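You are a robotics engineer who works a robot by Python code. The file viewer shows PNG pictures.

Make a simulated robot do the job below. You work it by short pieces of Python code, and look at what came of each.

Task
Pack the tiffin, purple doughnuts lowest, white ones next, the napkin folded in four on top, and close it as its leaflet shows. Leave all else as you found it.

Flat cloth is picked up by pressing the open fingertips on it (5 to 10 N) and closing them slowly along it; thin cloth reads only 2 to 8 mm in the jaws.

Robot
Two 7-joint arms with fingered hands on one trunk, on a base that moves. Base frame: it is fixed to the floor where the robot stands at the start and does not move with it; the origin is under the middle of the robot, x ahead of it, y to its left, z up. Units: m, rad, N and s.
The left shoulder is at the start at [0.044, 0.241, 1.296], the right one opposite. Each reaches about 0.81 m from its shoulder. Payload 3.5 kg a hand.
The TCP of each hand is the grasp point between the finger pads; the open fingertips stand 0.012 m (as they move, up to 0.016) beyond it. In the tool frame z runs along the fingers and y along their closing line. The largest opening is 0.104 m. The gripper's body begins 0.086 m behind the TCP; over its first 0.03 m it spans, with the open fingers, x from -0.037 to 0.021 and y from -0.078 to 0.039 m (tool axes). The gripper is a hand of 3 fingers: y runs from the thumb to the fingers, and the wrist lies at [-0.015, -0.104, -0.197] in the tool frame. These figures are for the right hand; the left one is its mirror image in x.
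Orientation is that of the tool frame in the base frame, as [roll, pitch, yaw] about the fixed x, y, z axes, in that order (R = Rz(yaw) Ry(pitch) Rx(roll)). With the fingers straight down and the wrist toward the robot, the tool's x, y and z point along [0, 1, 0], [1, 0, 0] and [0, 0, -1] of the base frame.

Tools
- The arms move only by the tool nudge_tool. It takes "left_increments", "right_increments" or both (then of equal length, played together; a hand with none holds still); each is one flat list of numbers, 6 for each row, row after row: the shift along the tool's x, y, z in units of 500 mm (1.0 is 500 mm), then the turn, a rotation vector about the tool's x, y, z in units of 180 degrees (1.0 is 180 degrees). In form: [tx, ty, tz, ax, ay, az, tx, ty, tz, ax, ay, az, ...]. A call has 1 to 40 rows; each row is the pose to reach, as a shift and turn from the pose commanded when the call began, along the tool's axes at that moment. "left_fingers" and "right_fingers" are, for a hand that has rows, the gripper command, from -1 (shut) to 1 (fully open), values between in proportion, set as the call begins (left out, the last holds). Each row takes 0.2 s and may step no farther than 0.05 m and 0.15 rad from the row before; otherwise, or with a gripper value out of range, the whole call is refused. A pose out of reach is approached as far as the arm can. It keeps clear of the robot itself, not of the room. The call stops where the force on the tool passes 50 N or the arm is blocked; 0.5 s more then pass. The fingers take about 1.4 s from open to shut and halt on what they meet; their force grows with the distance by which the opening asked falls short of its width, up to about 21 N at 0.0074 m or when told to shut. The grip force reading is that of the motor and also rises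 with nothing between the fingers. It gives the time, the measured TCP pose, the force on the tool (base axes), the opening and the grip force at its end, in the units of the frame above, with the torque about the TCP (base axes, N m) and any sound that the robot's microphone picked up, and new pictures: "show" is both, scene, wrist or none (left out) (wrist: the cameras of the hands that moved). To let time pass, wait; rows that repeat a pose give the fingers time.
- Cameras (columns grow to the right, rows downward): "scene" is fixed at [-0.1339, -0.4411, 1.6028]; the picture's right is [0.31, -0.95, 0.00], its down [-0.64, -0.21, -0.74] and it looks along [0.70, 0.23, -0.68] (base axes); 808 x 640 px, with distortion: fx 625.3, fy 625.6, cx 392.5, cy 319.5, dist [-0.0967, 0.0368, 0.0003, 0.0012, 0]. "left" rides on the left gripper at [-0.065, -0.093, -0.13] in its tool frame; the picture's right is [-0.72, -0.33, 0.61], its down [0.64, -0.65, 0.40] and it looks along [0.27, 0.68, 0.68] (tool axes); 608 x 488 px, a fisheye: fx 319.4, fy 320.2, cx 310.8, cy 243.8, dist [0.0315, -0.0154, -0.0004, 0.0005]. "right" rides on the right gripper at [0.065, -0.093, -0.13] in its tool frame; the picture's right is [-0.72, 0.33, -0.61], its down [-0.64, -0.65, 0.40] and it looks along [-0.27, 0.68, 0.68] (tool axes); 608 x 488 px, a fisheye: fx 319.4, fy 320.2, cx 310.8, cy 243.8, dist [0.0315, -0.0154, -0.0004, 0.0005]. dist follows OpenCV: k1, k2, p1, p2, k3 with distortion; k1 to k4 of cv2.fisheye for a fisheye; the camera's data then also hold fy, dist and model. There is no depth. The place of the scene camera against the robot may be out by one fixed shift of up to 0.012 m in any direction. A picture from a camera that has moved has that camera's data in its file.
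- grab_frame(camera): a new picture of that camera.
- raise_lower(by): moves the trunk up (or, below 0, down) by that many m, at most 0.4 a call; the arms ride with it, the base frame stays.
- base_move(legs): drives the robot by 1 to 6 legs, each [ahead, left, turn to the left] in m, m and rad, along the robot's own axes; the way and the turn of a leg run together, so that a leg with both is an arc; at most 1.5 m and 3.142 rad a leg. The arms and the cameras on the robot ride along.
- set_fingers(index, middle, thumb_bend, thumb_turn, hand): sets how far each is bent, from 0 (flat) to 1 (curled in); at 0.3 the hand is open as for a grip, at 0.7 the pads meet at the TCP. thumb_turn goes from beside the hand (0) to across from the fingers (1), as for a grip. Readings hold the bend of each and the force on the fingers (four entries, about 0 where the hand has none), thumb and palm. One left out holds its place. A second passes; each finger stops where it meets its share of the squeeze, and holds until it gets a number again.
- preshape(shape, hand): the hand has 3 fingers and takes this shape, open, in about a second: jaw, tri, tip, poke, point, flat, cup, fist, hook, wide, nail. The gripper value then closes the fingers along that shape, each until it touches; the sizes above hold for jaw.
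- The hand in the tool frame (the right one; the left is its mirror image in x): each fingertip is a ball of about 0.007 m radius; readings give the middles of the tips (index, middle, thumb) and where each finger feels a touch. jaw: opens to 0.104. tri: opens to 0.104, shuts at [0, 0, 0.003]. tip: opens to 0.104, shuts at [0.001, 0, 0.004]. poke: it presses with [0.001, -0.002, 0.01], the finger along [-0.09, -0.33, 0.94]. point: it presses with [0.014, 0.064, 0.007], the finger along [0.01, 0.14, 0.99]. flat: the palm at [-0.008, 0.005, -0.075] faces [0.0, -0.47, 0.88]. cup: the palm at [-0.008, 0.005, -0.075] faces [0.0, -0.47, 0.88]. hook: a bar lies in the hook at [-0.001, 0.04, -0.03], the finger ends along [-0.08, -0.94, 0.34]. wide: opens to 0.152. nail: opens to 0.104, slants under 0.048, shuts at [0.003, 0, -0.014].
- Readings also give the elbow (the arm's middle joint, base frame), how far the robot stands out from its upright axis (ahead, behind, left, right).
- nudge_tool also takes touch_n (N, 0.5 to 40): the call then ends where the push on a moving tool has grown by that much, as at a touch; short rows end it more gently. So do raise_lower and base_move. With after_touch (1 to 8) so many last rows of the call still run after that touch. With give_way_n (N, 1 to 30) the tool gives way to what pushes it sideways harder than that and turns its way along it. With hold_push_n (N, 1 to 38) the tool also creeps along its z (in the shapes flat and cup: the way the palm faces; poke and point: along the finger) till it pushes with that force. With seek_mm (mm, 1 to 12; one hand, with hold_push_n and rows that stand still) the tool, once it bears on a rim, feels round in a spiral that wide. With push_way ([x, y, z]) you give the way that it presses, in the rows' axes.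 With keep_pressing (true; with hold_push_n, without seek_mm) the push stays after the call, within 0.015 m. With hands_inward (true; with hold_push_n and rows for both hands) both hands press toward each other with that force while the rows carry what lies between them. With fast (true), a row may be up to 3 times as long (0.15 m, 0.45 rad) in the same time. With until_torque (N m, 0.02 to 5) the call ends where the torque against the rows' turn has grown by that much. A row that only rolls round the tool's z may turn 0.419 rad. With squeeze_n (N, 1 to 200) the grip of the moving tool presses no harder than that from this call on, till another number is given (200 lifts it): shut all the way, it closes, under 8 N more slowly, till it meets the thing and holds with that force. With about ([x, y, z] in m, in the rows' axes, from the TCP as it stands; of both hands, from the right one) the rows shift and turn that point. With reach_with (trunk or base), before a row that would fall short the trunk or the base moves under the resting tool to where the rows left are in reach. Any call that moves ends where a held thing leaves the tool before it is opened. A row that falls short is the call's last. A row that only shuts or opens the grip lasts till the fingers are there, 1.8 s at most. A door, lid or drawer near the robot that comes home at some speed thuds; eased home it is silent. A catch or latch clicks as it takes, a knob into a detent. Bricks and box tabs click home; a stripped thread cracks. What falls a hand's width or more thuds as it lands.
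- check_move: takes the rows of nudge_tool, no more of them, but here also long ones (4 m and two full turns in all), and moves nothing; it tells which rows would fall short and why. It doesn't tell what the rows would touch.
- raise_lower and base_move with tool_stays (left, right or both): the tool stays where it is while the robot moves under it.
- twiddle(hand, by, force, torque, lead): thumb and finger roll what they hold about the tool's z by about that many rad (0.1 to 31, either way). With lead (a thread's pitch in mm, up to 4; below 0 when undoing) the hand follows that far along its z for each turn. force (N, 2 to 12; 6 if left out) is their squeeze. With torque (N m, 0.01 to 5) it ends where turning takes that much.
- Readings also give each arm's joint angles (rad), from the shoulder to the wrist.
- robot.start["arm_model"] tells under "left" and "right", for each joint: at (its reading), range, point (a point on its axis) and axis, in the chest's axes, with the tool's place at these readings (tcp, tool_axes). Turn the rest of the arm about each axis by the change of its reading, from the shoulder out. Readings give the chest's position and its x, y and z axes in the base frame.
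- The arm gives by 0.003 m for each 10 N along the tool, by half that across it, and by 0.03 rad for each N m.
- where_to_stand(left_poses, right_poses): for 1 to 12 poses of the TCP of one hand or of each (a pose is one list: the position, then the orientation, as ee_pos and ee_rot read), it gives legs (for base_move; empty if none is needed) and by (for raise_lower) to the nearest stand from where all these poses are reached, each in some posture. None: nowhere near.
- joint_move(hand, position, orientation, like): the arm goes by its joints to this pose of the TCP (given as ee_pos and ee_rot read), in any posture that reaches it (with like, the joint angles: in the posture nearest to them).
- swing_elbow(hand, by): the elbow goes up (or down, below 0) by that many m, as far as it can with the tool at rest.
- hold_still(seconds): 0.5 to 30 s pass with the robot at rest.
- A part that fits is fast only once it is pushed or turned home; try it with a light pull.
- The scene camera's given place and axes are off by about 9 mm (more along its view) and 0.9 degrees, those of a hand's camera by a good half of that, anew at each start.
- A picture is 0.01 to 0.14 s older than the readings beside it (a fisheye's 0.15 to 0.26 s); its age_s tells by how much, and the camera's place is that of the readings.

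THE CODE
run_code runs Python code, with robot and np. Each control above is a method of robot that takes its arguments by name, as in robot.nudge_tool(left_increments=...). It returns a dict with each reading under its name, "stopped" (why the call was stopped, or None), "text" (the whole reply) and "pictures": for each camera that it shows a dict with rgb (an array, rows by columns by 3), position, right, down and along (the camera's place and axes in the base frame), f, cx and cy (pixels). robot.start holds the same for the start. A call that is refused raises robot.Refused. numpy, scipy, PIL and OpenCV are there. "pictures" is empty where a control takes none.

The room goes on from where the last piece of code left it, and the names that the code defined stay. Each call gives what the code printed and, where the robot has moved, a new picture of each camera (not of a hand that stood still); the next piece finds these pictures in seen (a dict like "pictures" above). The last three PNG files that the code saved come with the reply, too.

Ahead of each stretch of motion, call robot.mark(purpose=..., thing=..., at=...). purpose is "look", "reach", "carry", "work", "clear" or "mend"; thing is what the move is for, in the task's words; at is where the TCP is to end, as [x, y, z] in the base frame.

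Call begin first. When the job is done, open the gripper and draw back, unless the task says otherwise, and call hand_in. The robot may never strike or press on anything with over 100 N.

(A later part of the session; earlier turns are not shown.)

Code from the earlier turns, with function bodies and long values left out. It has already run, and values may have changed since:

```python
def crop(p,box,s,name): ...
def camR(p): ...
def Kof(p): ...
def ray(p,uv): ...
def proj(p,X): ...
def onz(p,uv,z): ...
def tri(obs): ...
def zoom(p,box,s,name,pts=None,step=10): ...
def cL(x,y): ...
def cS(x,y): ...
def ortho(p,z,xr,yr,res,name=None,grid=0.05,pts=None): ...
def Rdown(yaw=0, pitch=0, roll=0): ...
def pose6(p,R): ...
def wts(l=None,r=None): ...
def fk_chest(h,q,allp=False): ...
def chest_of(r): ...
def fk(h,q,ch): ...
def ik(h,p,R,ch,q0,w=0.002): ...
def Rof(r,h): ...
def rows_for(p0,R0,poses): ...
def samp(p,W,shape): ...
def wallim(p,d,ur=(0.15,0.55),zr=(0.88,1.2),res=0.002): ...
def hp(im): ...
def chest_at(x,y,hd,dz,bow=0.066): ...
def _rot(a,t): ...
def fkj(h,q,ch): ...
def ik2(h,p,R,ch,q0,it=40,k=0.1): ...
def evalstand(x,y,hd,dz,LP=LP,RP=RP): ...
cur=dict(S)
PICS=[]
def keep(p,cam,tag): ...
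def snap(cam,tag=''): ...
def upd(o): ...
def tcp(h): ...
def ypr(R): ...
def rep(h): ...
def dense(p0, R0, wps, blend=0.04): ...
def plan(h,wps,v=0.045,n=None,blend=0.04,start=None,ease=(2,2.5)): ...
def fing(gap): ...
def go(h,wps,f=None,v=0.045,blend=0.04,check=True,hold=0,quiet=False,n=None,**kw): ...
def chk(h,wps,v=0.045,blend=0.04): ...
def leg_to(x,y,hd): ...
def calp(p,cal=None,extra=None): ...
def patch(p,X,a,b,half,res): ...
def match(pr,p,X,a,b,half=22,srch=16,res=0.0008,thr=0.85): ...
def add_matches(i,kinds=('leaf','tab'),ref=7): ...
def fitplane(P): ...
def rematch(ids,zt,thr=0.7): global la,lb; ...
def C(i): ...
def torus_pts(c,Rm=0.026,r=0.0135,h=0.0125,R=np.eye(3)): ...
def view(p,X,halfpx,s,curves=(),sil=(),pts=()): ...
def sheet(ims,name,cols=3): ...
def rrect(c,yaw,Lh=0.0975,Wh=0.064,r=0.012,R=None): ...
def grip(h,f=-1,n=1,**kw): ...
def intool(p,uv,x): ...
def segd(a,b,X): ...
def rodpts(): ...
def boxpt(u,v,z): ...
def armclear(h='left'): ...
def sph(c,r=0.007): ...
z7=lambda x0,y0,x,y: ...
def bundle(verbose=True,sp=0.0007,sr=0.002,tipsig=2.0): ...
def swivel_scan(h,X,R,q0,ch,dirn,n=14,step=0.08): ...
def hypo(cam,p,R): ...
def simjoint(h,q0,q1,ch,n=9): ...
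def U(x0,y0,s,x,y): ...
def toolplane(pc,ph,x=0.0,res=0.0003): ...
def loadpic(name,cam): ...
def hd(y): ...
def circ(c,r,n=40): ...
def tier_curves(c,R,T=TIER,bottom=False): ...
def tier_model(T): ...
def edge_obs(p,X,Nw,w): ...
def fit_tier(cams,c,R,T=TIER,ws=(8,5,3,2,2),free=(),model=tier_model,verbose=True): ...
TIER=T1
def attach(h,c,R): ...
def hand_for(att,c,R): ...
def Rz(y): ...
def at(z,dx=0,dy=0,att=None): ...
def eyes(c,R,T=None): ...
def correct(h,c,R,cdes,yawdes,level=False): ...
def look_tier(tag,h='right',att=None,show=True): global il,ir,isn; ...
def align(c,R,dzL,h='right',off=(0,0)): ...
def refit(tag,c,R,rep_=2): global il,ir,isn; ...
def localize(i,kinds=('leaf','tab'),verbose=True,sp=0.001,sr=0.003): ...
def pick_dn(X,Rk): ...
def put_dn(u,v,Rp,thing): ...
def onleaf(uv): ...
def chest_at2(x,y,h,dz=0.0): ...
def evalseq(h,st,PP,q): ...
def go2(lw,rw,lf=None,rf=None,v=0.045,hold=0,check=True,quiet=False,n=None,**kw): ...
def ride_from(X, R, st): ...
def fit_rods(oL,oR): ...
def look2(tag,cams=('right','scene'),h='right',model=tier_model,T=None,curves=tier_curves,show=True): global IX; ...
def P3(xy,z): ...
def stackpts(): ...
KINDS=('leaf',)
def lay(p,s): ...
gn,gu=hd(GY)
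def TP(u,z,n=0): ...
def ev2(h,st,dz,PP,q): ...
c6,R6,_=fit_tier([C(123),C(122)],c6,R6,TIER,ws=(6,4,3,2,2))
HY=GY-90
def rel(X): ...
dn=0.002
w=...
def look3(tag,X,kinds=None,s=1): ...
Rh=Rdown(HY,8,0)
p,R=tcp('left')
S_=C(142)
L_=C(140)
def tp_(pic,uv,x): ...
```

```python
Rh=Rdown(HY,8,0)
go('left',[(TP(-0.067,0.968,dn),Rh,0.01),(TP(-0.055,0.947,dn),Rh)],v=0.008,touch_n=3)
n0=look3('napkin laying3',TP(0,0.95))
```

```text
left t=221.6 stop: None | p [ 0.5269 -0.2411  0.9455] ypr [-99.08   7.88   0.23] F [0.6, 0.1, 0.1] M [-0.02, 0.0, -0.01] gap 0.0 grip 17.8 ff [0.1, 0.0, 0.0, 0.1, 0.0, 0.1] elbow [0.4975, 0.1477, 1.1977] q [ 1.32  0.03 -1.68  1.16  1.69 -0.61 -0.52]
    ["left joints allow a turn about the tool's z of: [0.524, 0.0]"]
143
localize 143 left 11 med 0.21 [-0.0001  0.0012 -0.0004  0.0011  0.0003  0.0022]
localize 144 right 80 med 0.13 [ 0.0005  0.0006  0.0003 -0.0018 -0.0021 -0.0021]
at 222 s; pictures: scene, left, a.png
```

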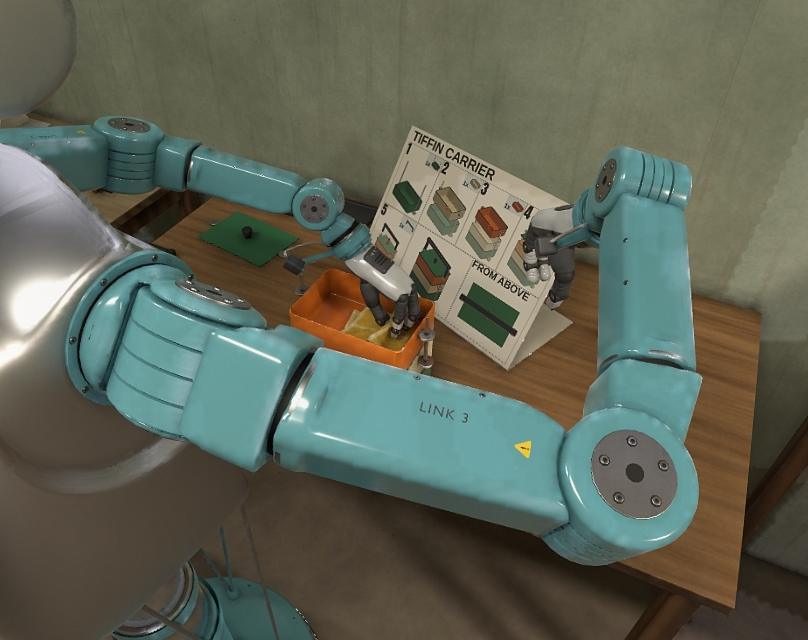

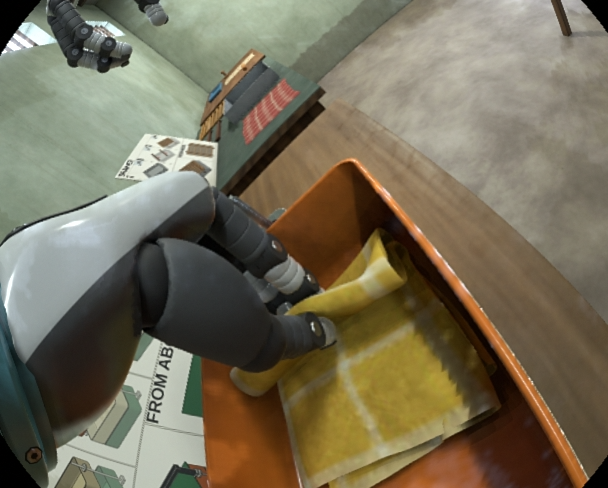

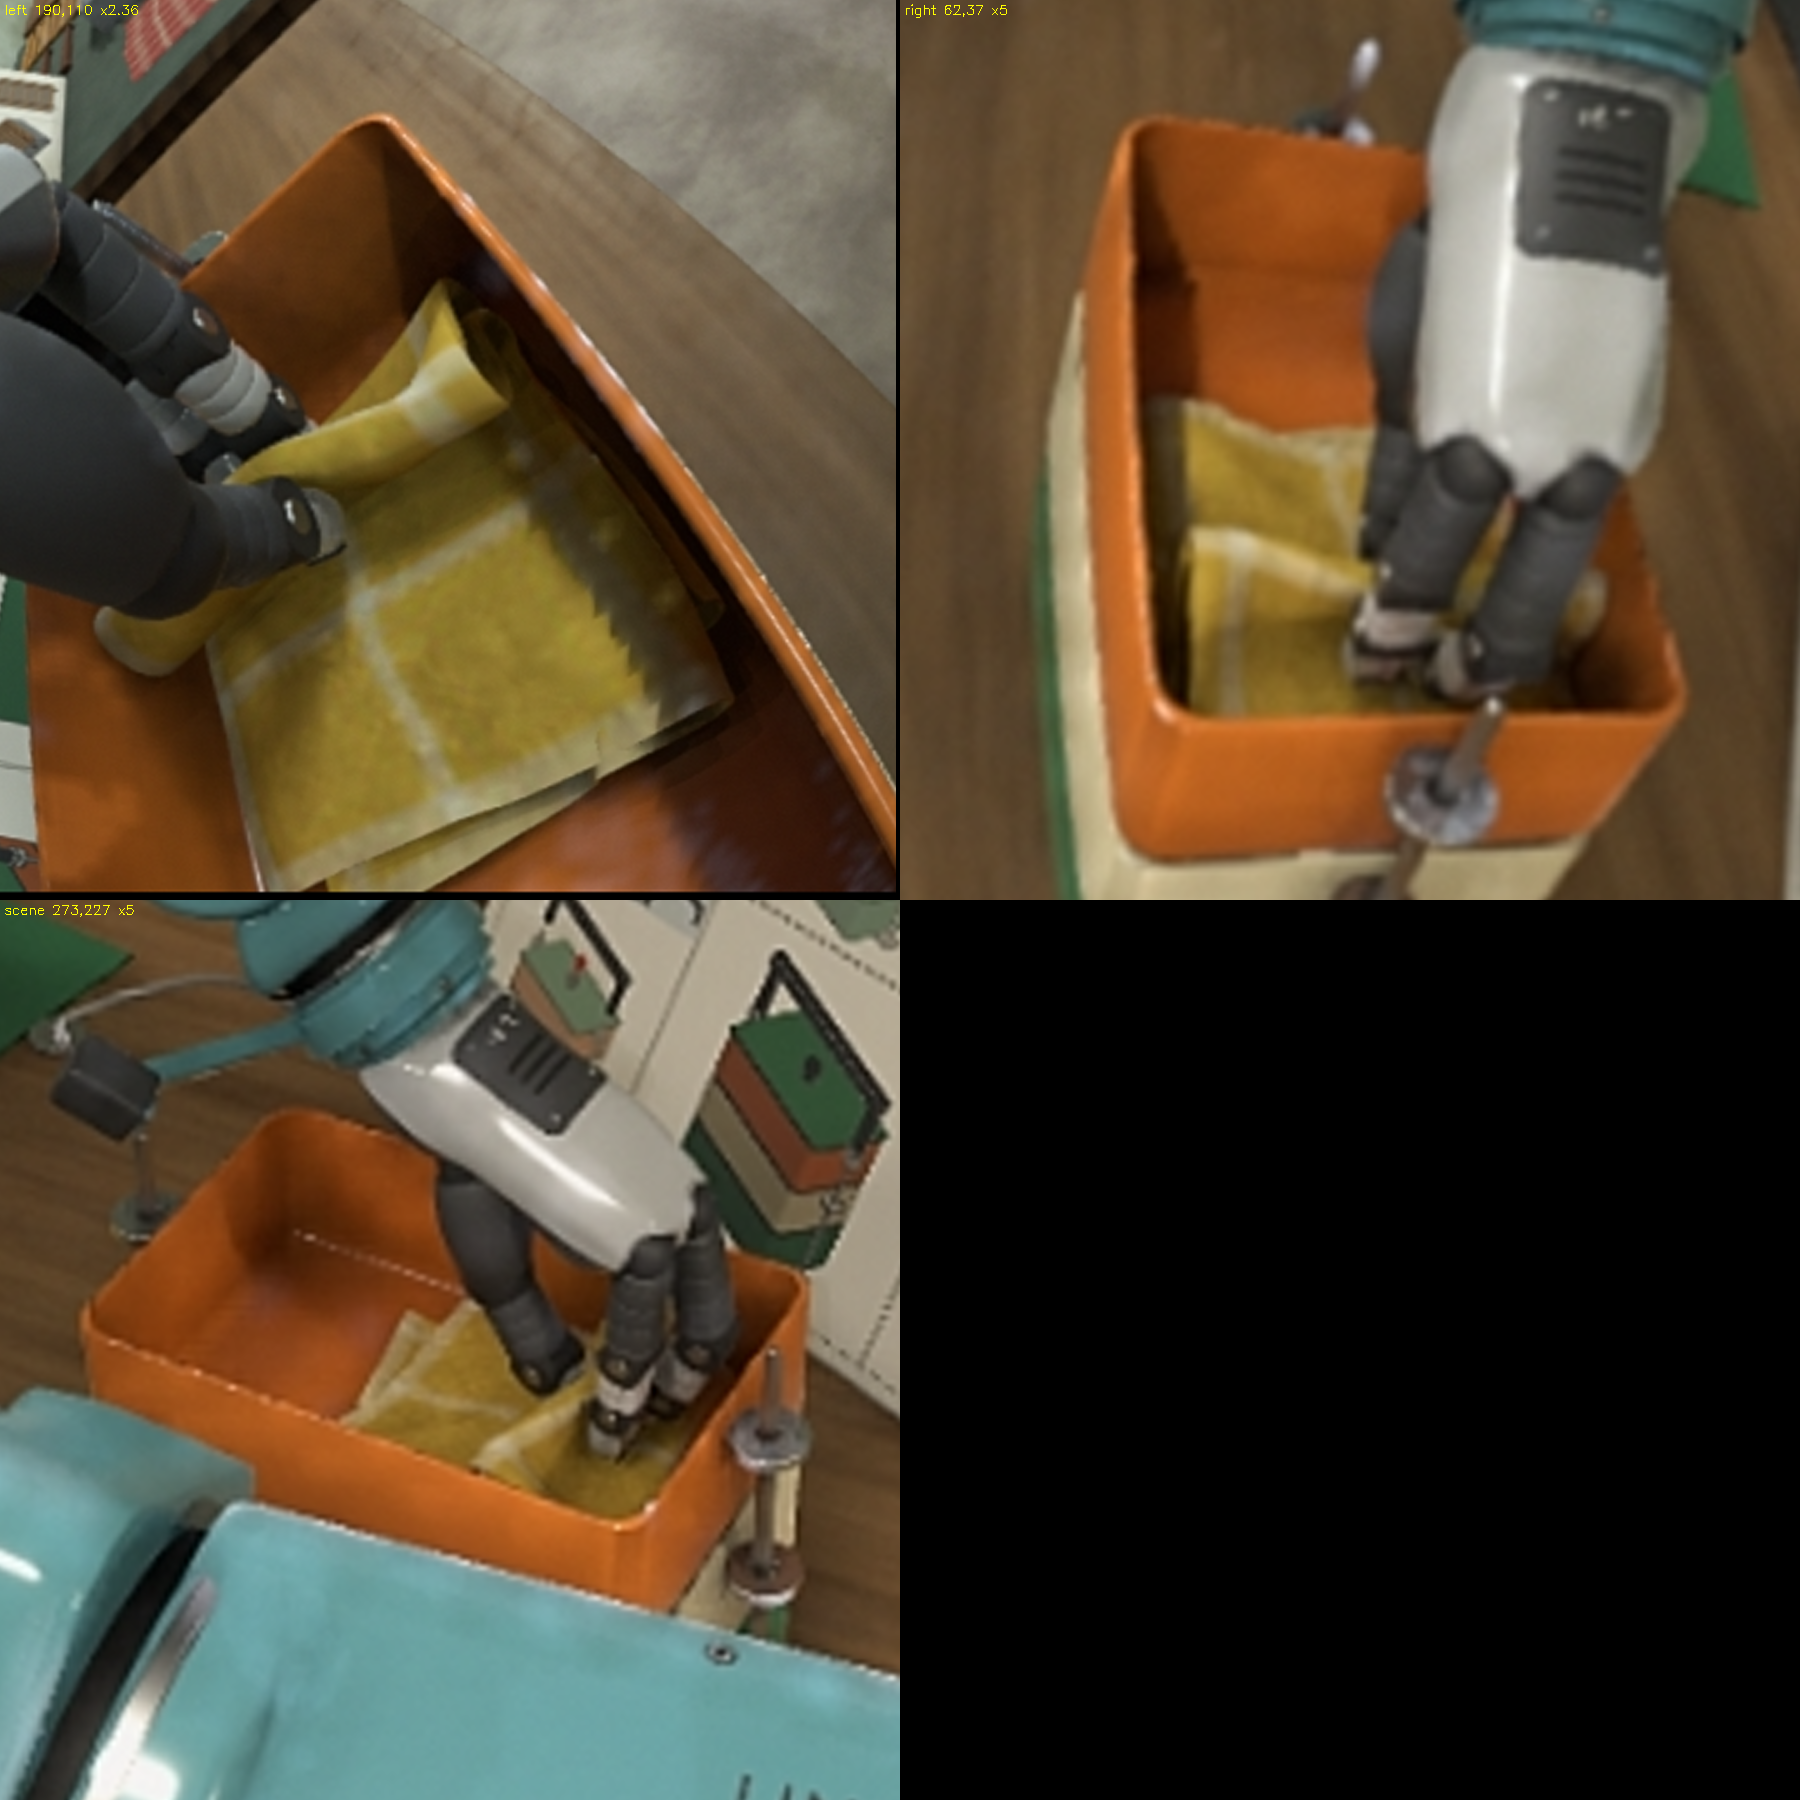

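```python
robot.mark(purpose='mend',thing='napkin',at=list(TP(0.0,0.935,dn)))
p,R=tcp('left'); Rh=Rdown(HY,6,0)
ps=[(TP(-0.051,0.942,dn),Rh)]+[(TP(-0.05,z,dn),Rh) for z in(0.939,0.936,0.934,0.932,0.930,0.928)]
rows=rows_for(p,R,ps); print(robot.check_move(left_increments=rows)['text'][:80])
o=upd(robot.nudge_tool(left_increments=rows,touch_n=2)); rep('left'); print(rel(tcp('left')[0]))
n0=look3('napkin pressed',TP(0,0.95))
```

```text
every row is in reach
left fingertips at the last pose, as now bent (base frame)
left t=223.8 stop: stopped in row 4 (left hand): the force on the tool changed by as much as was asked; the commanded pose now lies on the row's line, as far along as the tool got | p [ 0.5245 -0.2381  0.9378] ypr [-99.33   5.88  -0.06] F [0.9, -0.2, 1.0] M [0.02, -0.05, -0.01] gap 0.0 grip 18.1 ff [0.0, 0.1, 0.0, 0.1, 0.1, 0.0] elbow [0.4949, 0.1438, 1.1966] q [ 1.32  0.01 -1.69  1.13  1.69 -0.64 -0.52]
    ["left joints allow a turn about the tool's z of: [0.524, 0.0]", "stopped in row 4 (left hand): the force on the tool changed by as much as was asked; the commanded pose now lies on the row's line, as far along as the tool got"]
[-0.051   0.0011  0.9378]
146
localize 146 left 10 med 0.20 [-0.0004  0.0004 -0.0003  0.0006  0.0003  0.0004]
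localize 147 right 81 med 0.13 [ 0.0006  0.0006  0.0003 -0.0019 -0.0021 -0.0022]
at 224 s; pictures: scene, left, a.png
```

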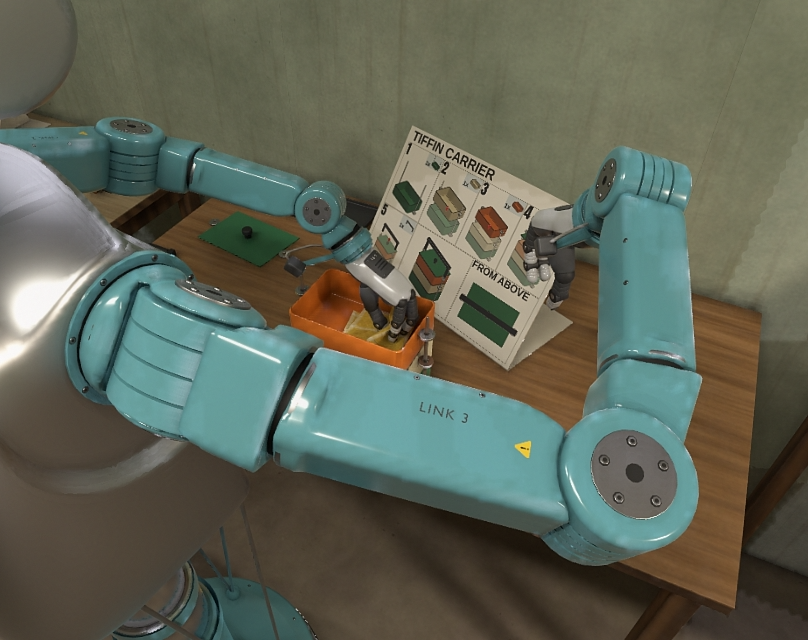

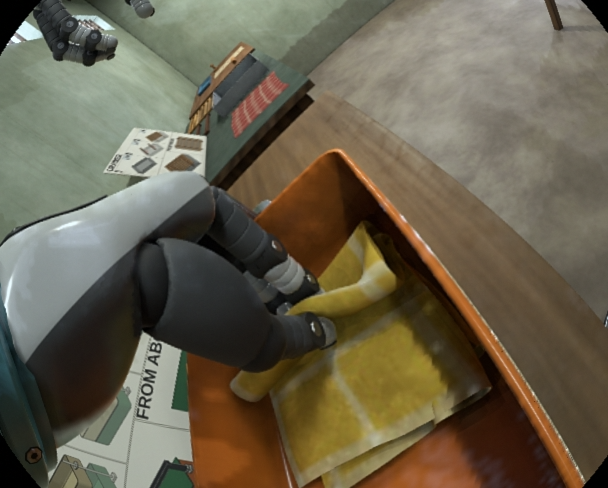

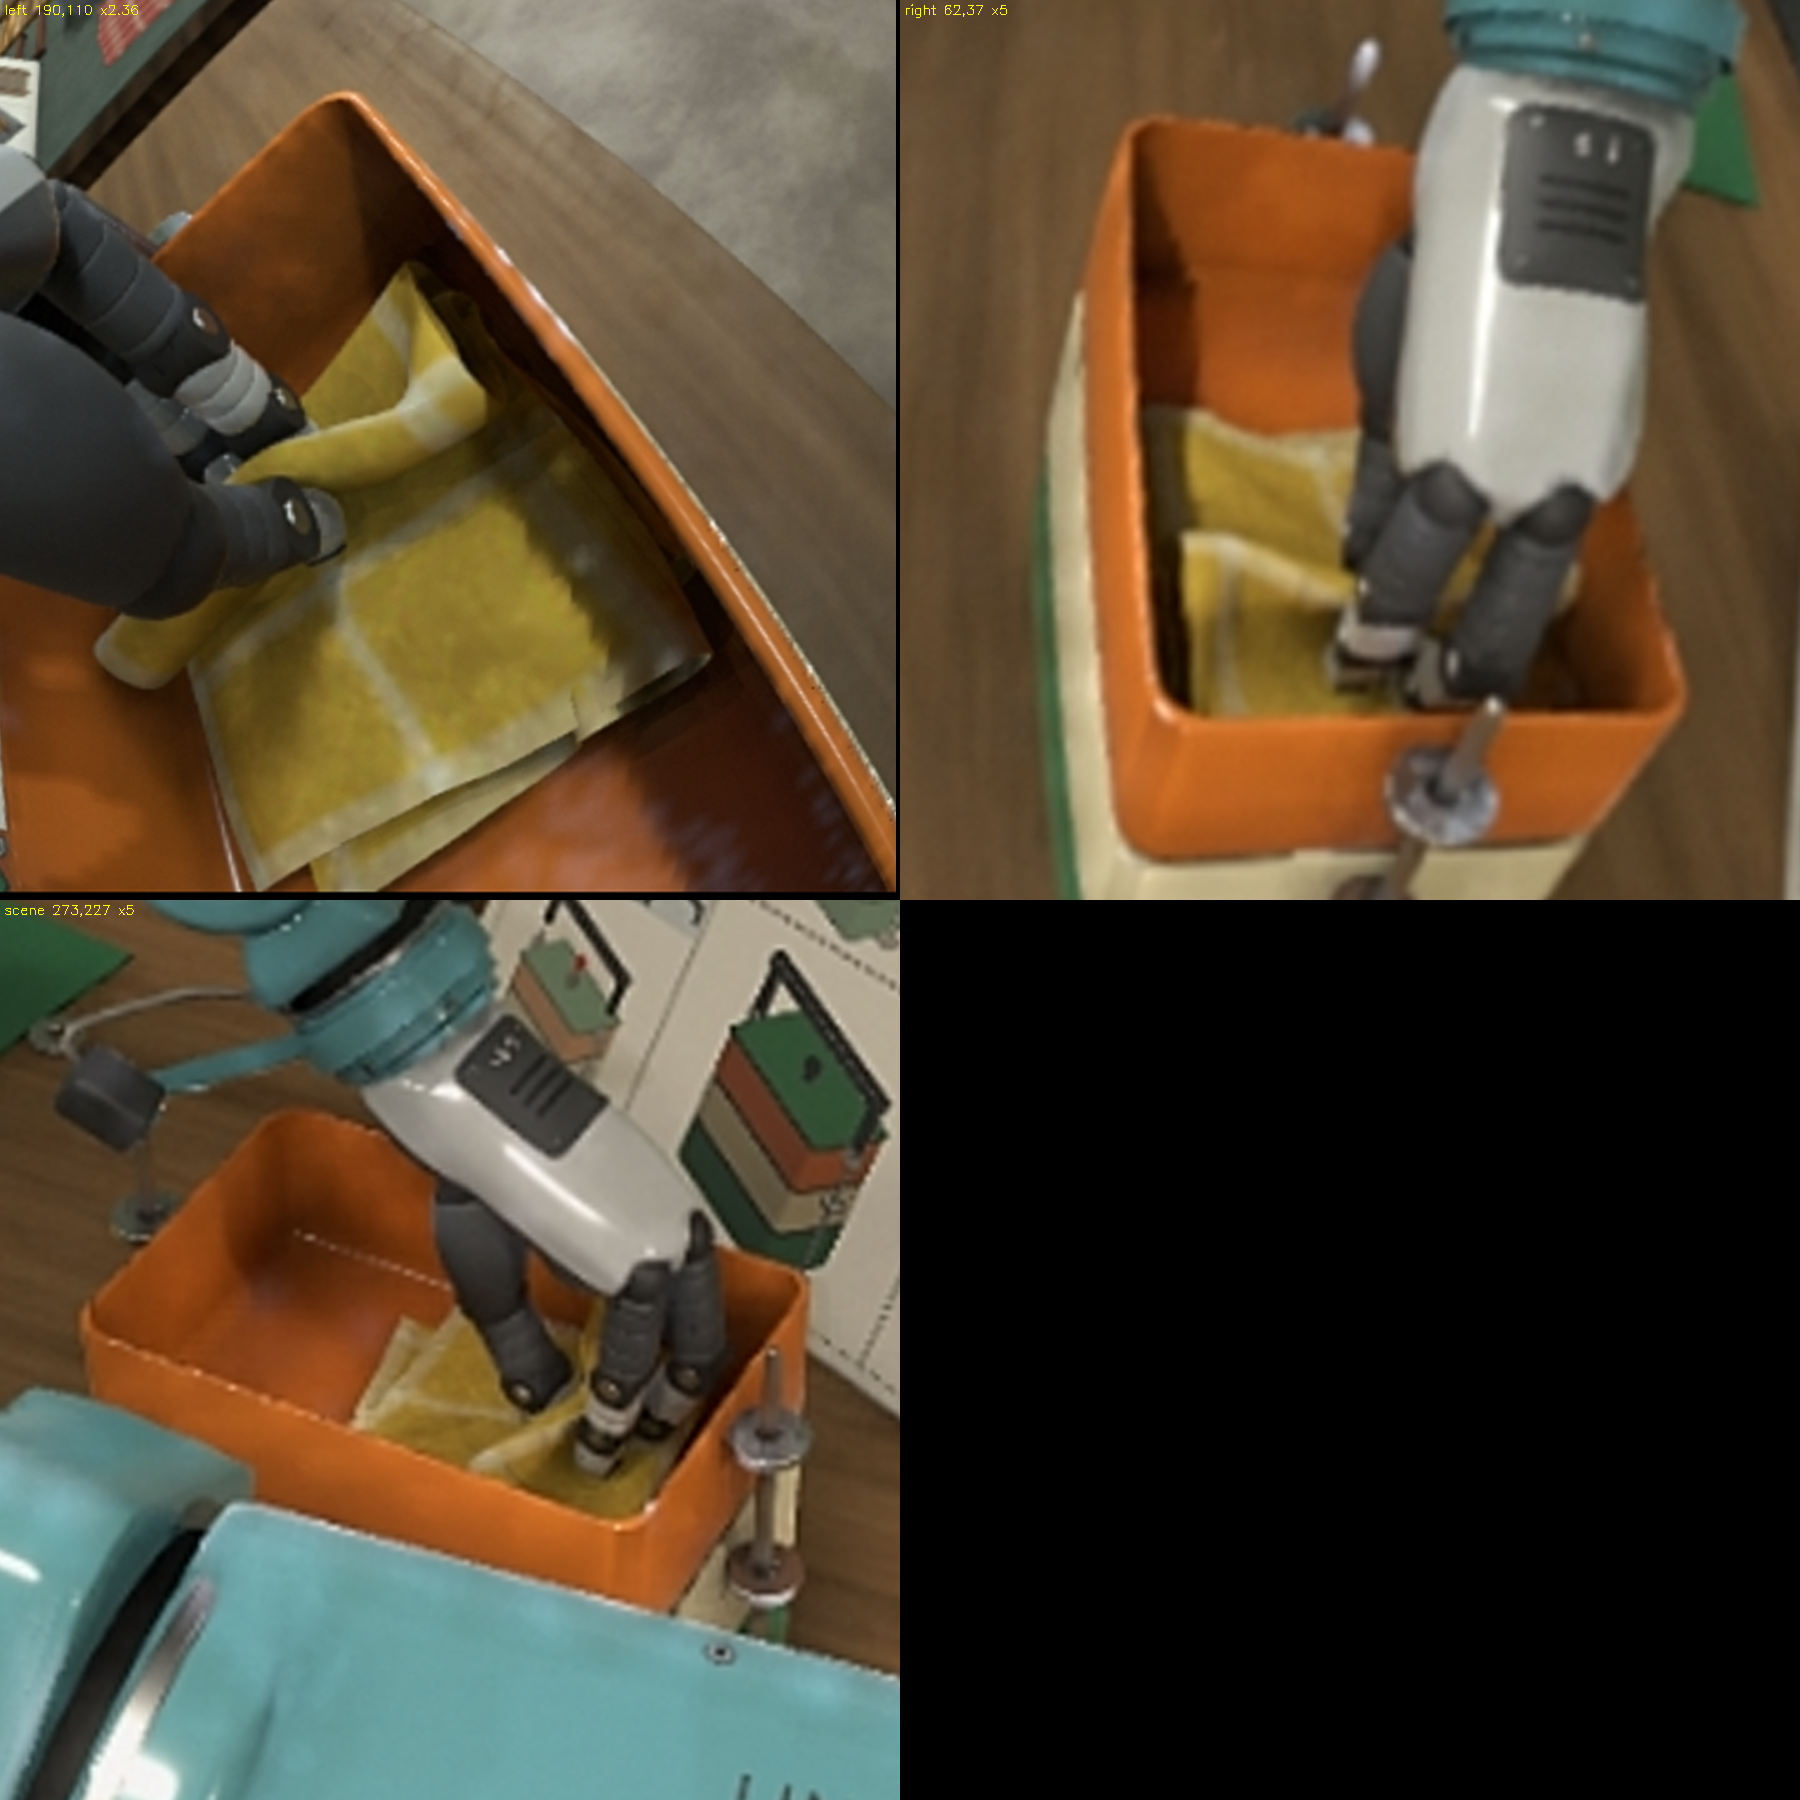

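```python
p,R=tcp('left')
ps=[(p+gu*s,R) for s in(0.003,0.009,0.017,0.025,0.033,0.041,0.048,0.052)]
o=upd(robot.nudge_tool(left_increments=rows_for(p,R,ps),hold_push_n=2.5)); rep('left'); print(rel(tcp('left')[0]))
n0=look3('napkin slid',TP(0,0.95))
c7,R7,_=fit_tier([C(n0+1),C(n0+2)],c6,R6,TIER,ws=(6,4,3,2,2))
```

```text
left t=226.0 stop: None | p [ 0.5336 -0.187   0.9355] ypr [-99.33   6.05  -0.12] F [-0.2, -0.3, 3.4] M [-0.04, -0.05, -0.02] gap 0.0 grip 18.3 ff [0.1, 0.0, 0.1, 0.0, 0.0, 0.0] elbow [0.5085, 0.1967, 1.1972] q [ 1.32  0.19 -1.7   1.32  1.65 -0.62 -0.5 ]
    ["left joints allow a turn about the tool's z of: [0.873, 0.0]"]
[0.0009 0.0018 0.9355]
149
localize 149 left 8 med 0.24 [-0.0006 -0.0003 -0.0006  0.0003  0.0016 -0.001 ]
localize 150 right 82 med 0.12 [ 0.0006  0.0007  0.0003 -0.0018 -0.0023 -0.0021]
fit c [ 0.5326 -0.1869  0.9722] yaw,pitch,roll [-9.24  0.77  0.15] n [55, 58] med 0.17 {}
at 226 s; pictures: scene, left, a.png
```

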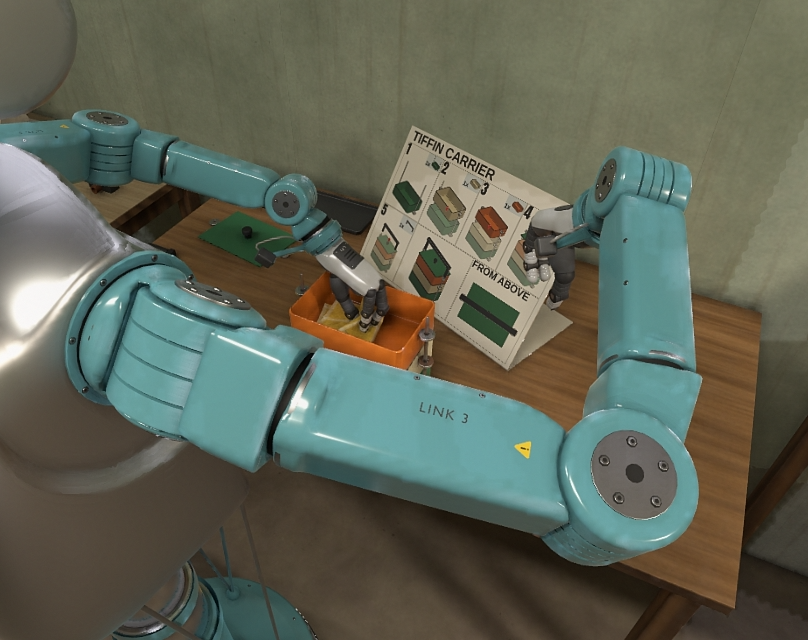

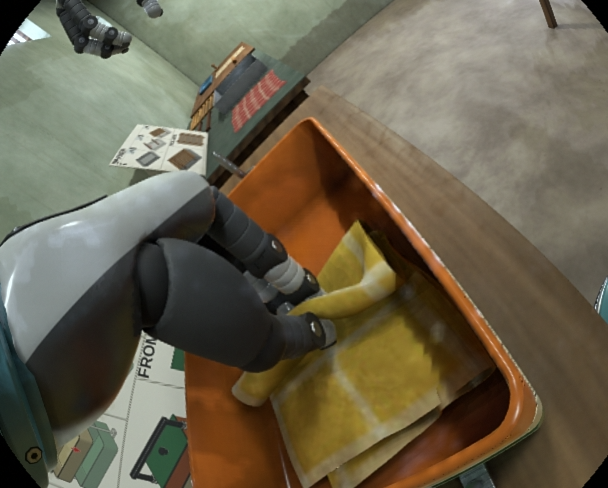

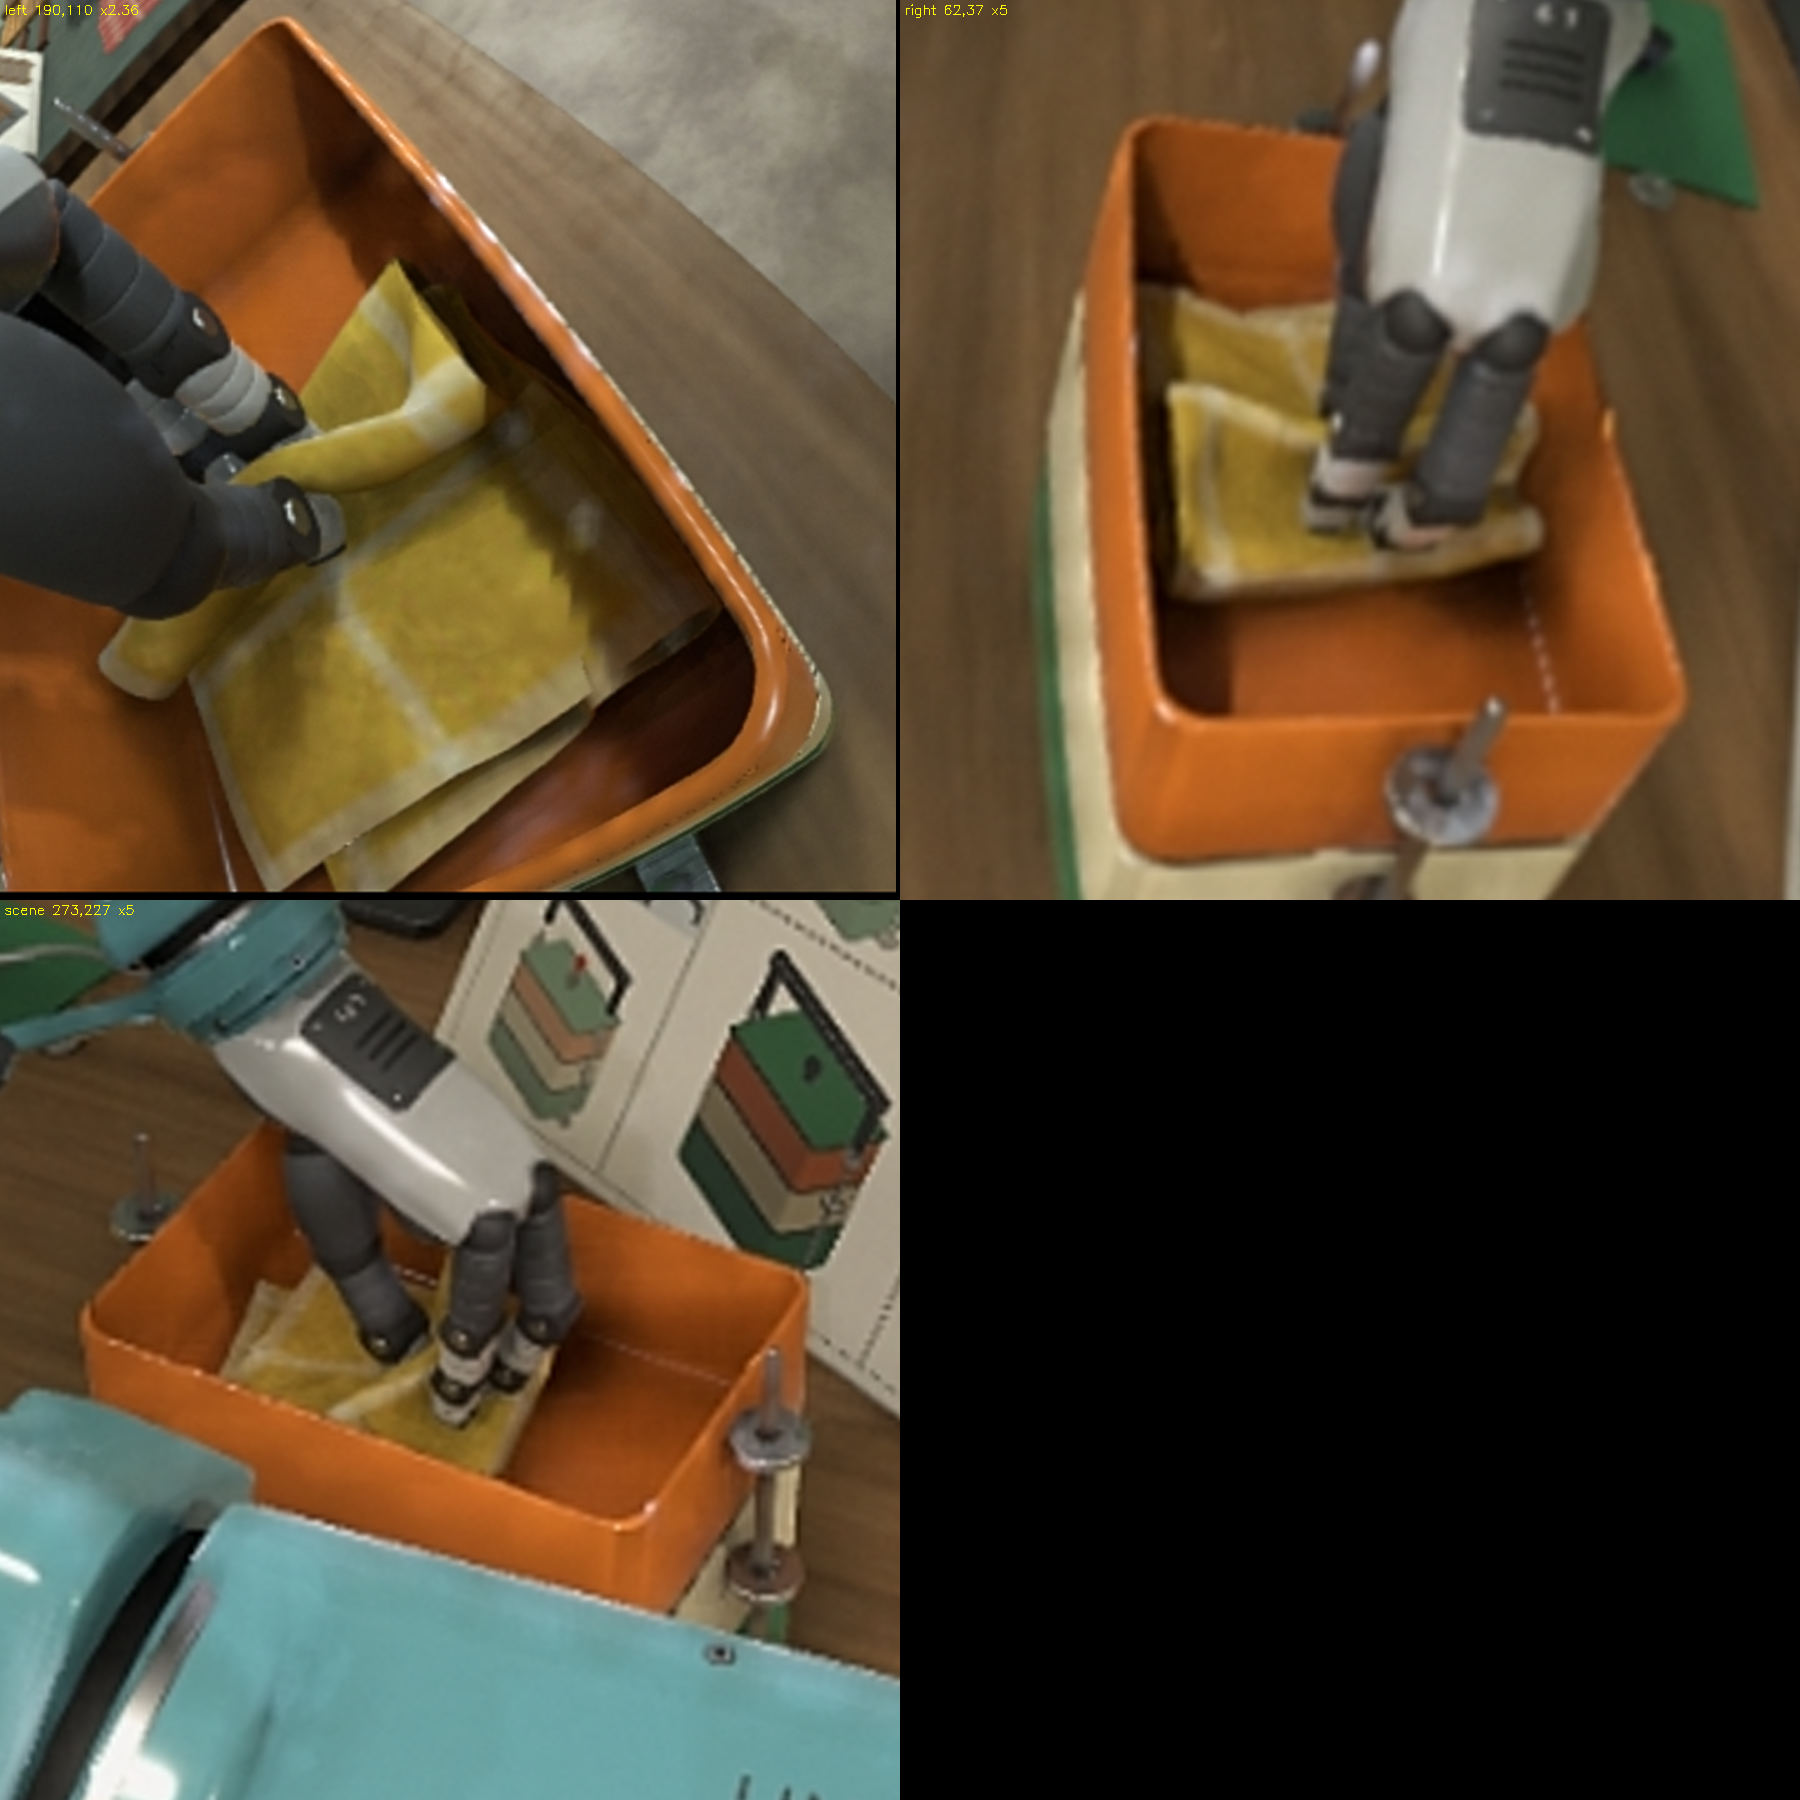

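```python
robot.mark(purpose='carry',thing='napkin',at=list(TP(-0.052,0.947,dn)))
go('left',[(TP(-0.006,0.953,dn),Rdown(HY,5,0),0.008),(TP(-0.03,0.956,dn),Rdown(HY,3,0),0.01),(TP(-0.052,0.947,dn),Rdown(HY,2,0))],v=0.012,touch_n=6); print(rel(tcp('left')[0]))
n0=look3('napkin unrolled',TP(0,0.95))
```

```text
left t=229.1 stop: None | p [ 0.5258 -0.2392  0.9446] ypr [-99.51   2.04   0.  ] F [1.3, -0.1, 0.2] M [0.02, -0.03, -0.04] gap 0.0 grip 17.8 ff [0.1, 0.0, 0.0, 0.0, 0.0, 0.1] elbow [0.4951, 0.1296, 1.2043] q [ 1.35 -0.02 -1.68  1.11  1.64 -0.72 -0.46]
    ["left joints allow a turn about the tool's z of: [0.524, -0.175]"]
[-0.0519  0.0026  0.9446]
152
localize 152 left 14 med 0.25 [-0.0004  0.0014 -0.0004  0.0014  0.0001  0.0021]
localize 153 right 81 med 0.13 [ 0.0005  0.0006  0.0004 -0.0019 -0.0021 -0.0022]
at 229 s; pictures: scene, left, a.png
```

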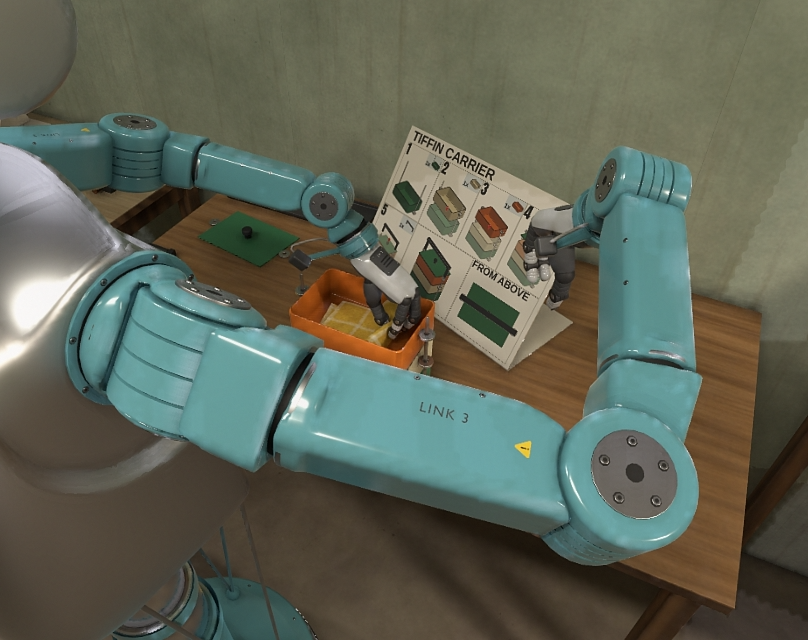

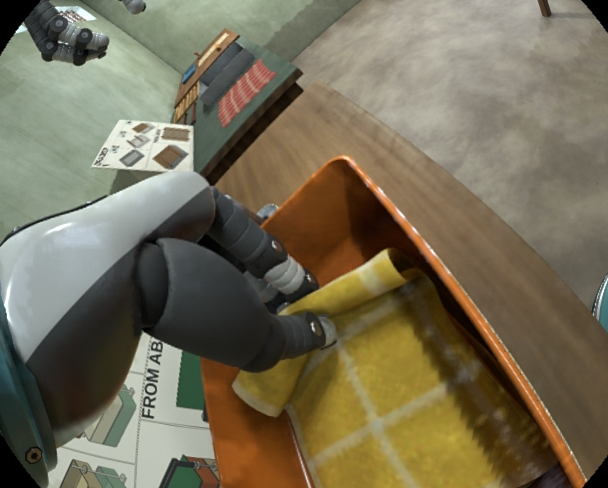

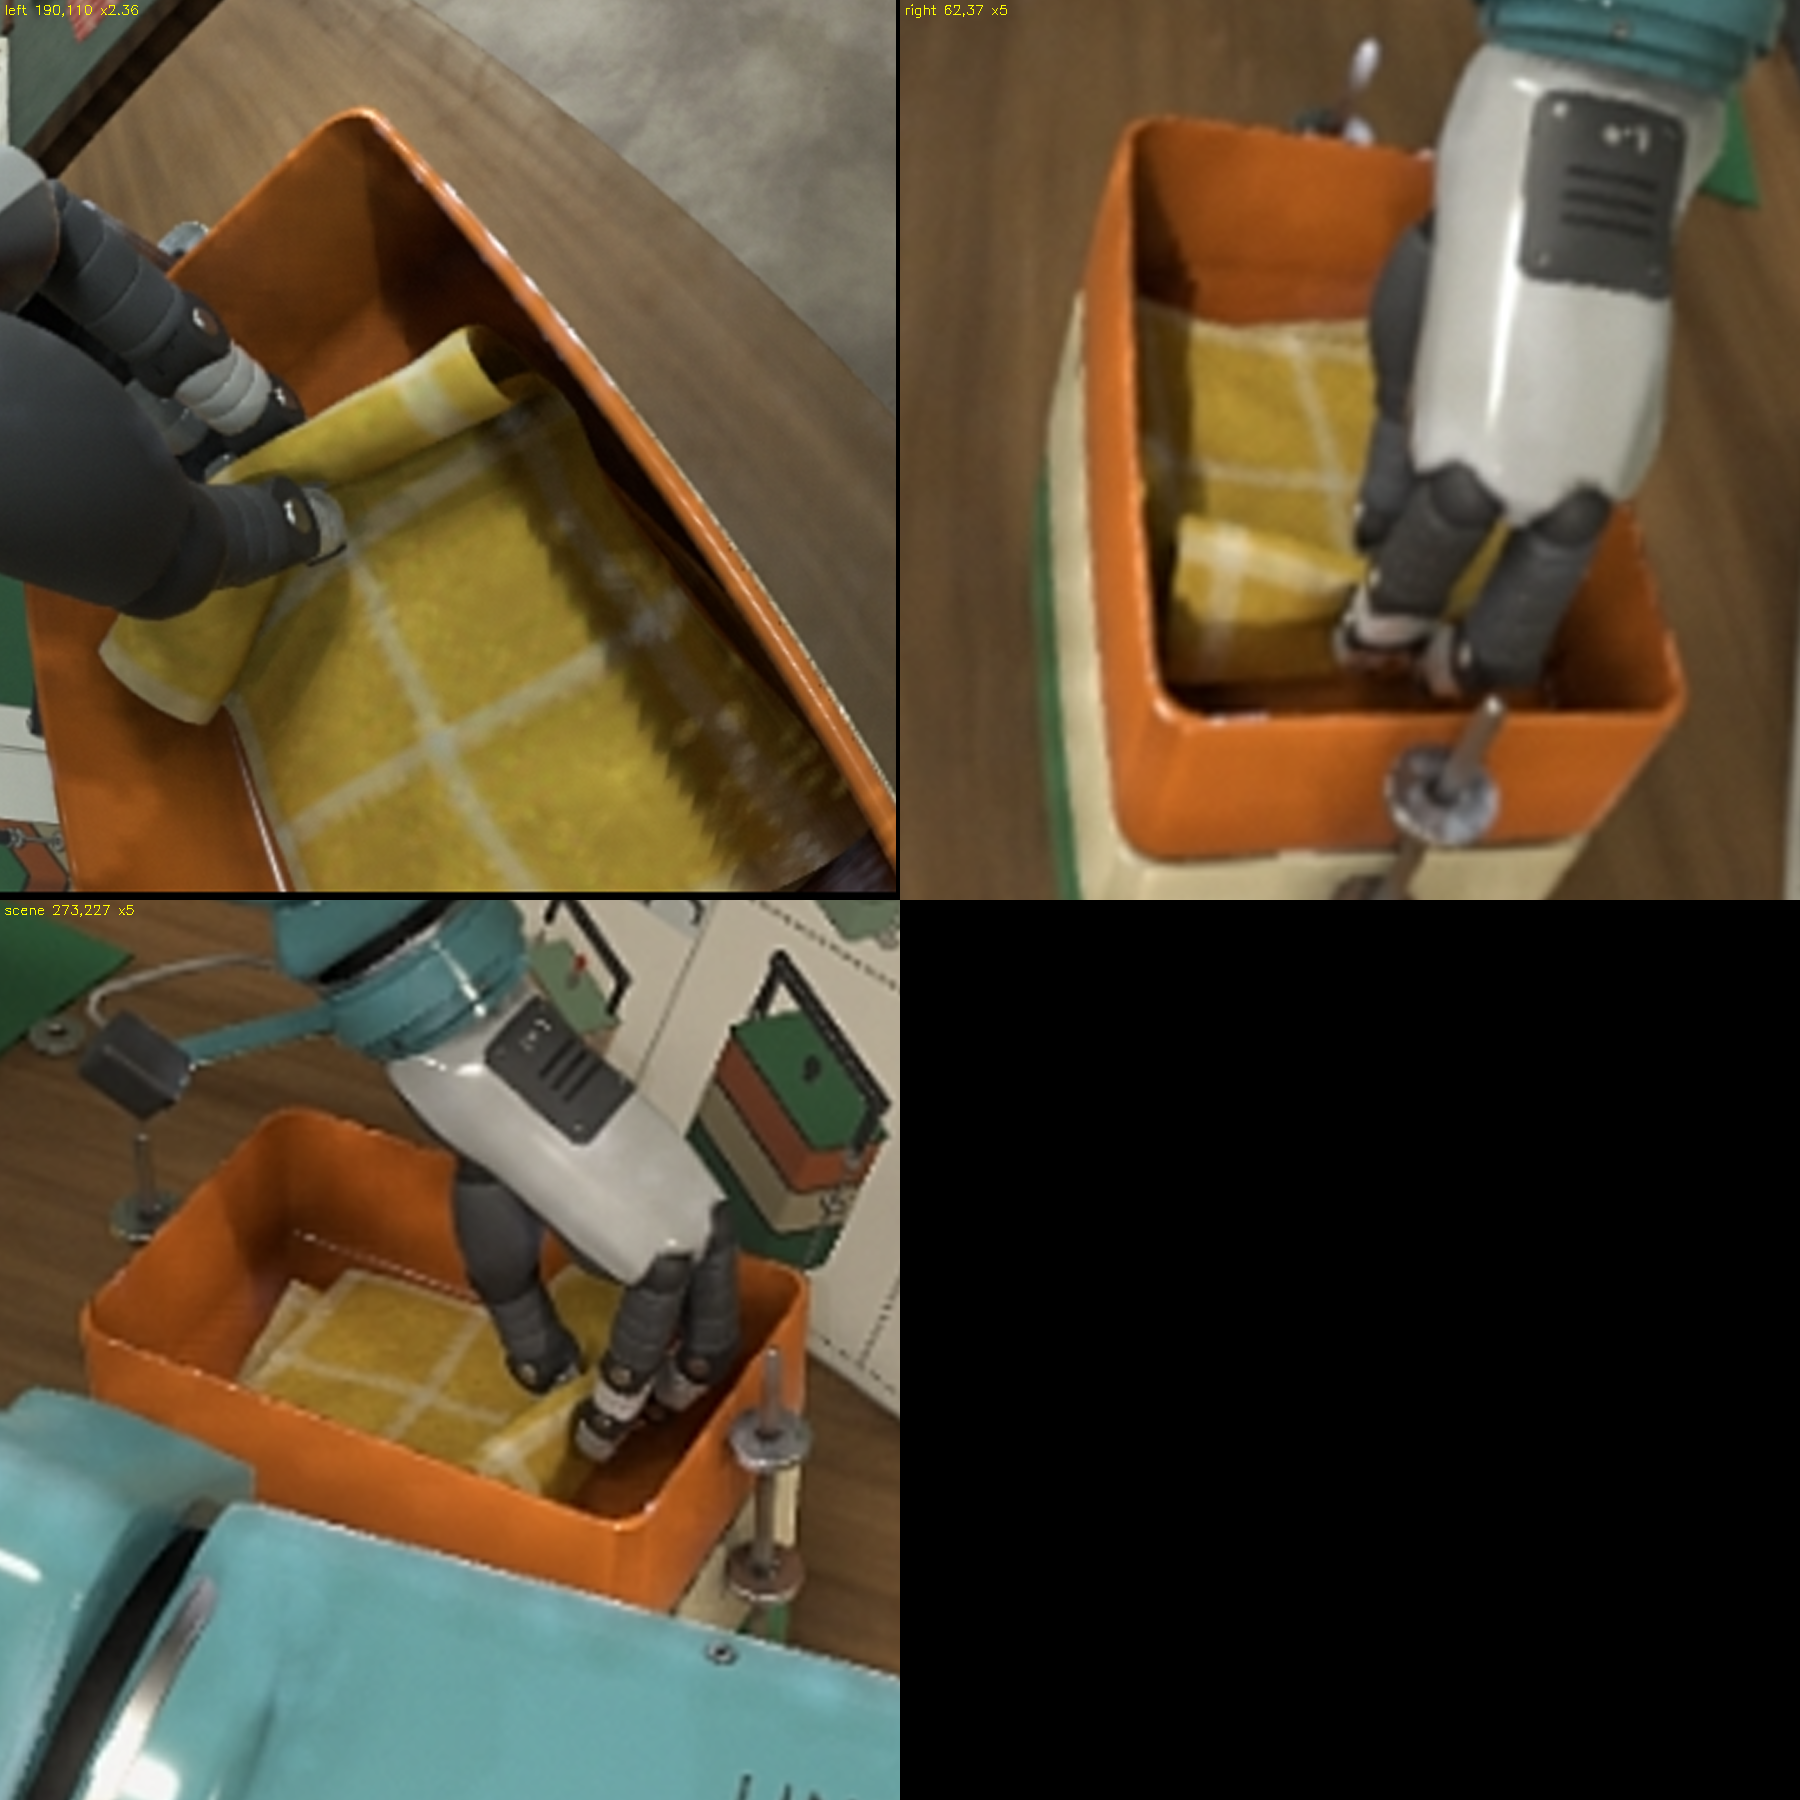

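```python
robot.mark(purpose='clear',thing='napkin',at=list(TP(-0.052,0.96,dn)))
p,R=tcp('left')
o=upd(robot.nudge_tool(left_increments=rows_for(p,R,[(p+gu*0.001+[0,0,0.001],R),(p+gu*0.002+[0,0,0.003],R),(p+gu*0.002+[0,0,0.005],R)]),left_fingers=fing(0.024))); rep('left'); print(cur['left_fingertips'])
n0=look3('napkin released',TP(0,0.95))
```

```text
left t=230.2 stop: None | p [ 0.5251 -0.2373  0.9498] ypr [-99.35   2.1    0.23] F [0.7, 4.4, 2.0] M [-0.12, 0.01, 0.07] gap 0.0252 grip 0.1 ff [0.0, 3.2, 0.0, 0.0, 0.0, 0.1] elbow [0.4944, 0.1364, 1.2105] q [ 1.36 -0.01 -1.68  1.14  1.63 -0.72 -0.44]
    ["left joints allow a turn about the tool's z of: [0.524, -0.175]"]
[[-0.0062, 0.0185, 0.0036], [0.0103, 0.0201, 0.0036], [0.0007, -0.0204, 0.0038]]
155
localize 155 left 14 med 0.21 [-0.0008  0.0002  0.0002  0.0003 -0.0008 -0.0003]
localize 156 right 81 med 0.12 [ 0.0006  0.0006  0.0003 -0.0018 -0.0021 -0.0022]
at 230 s; pictures: scene, left, a.png
```

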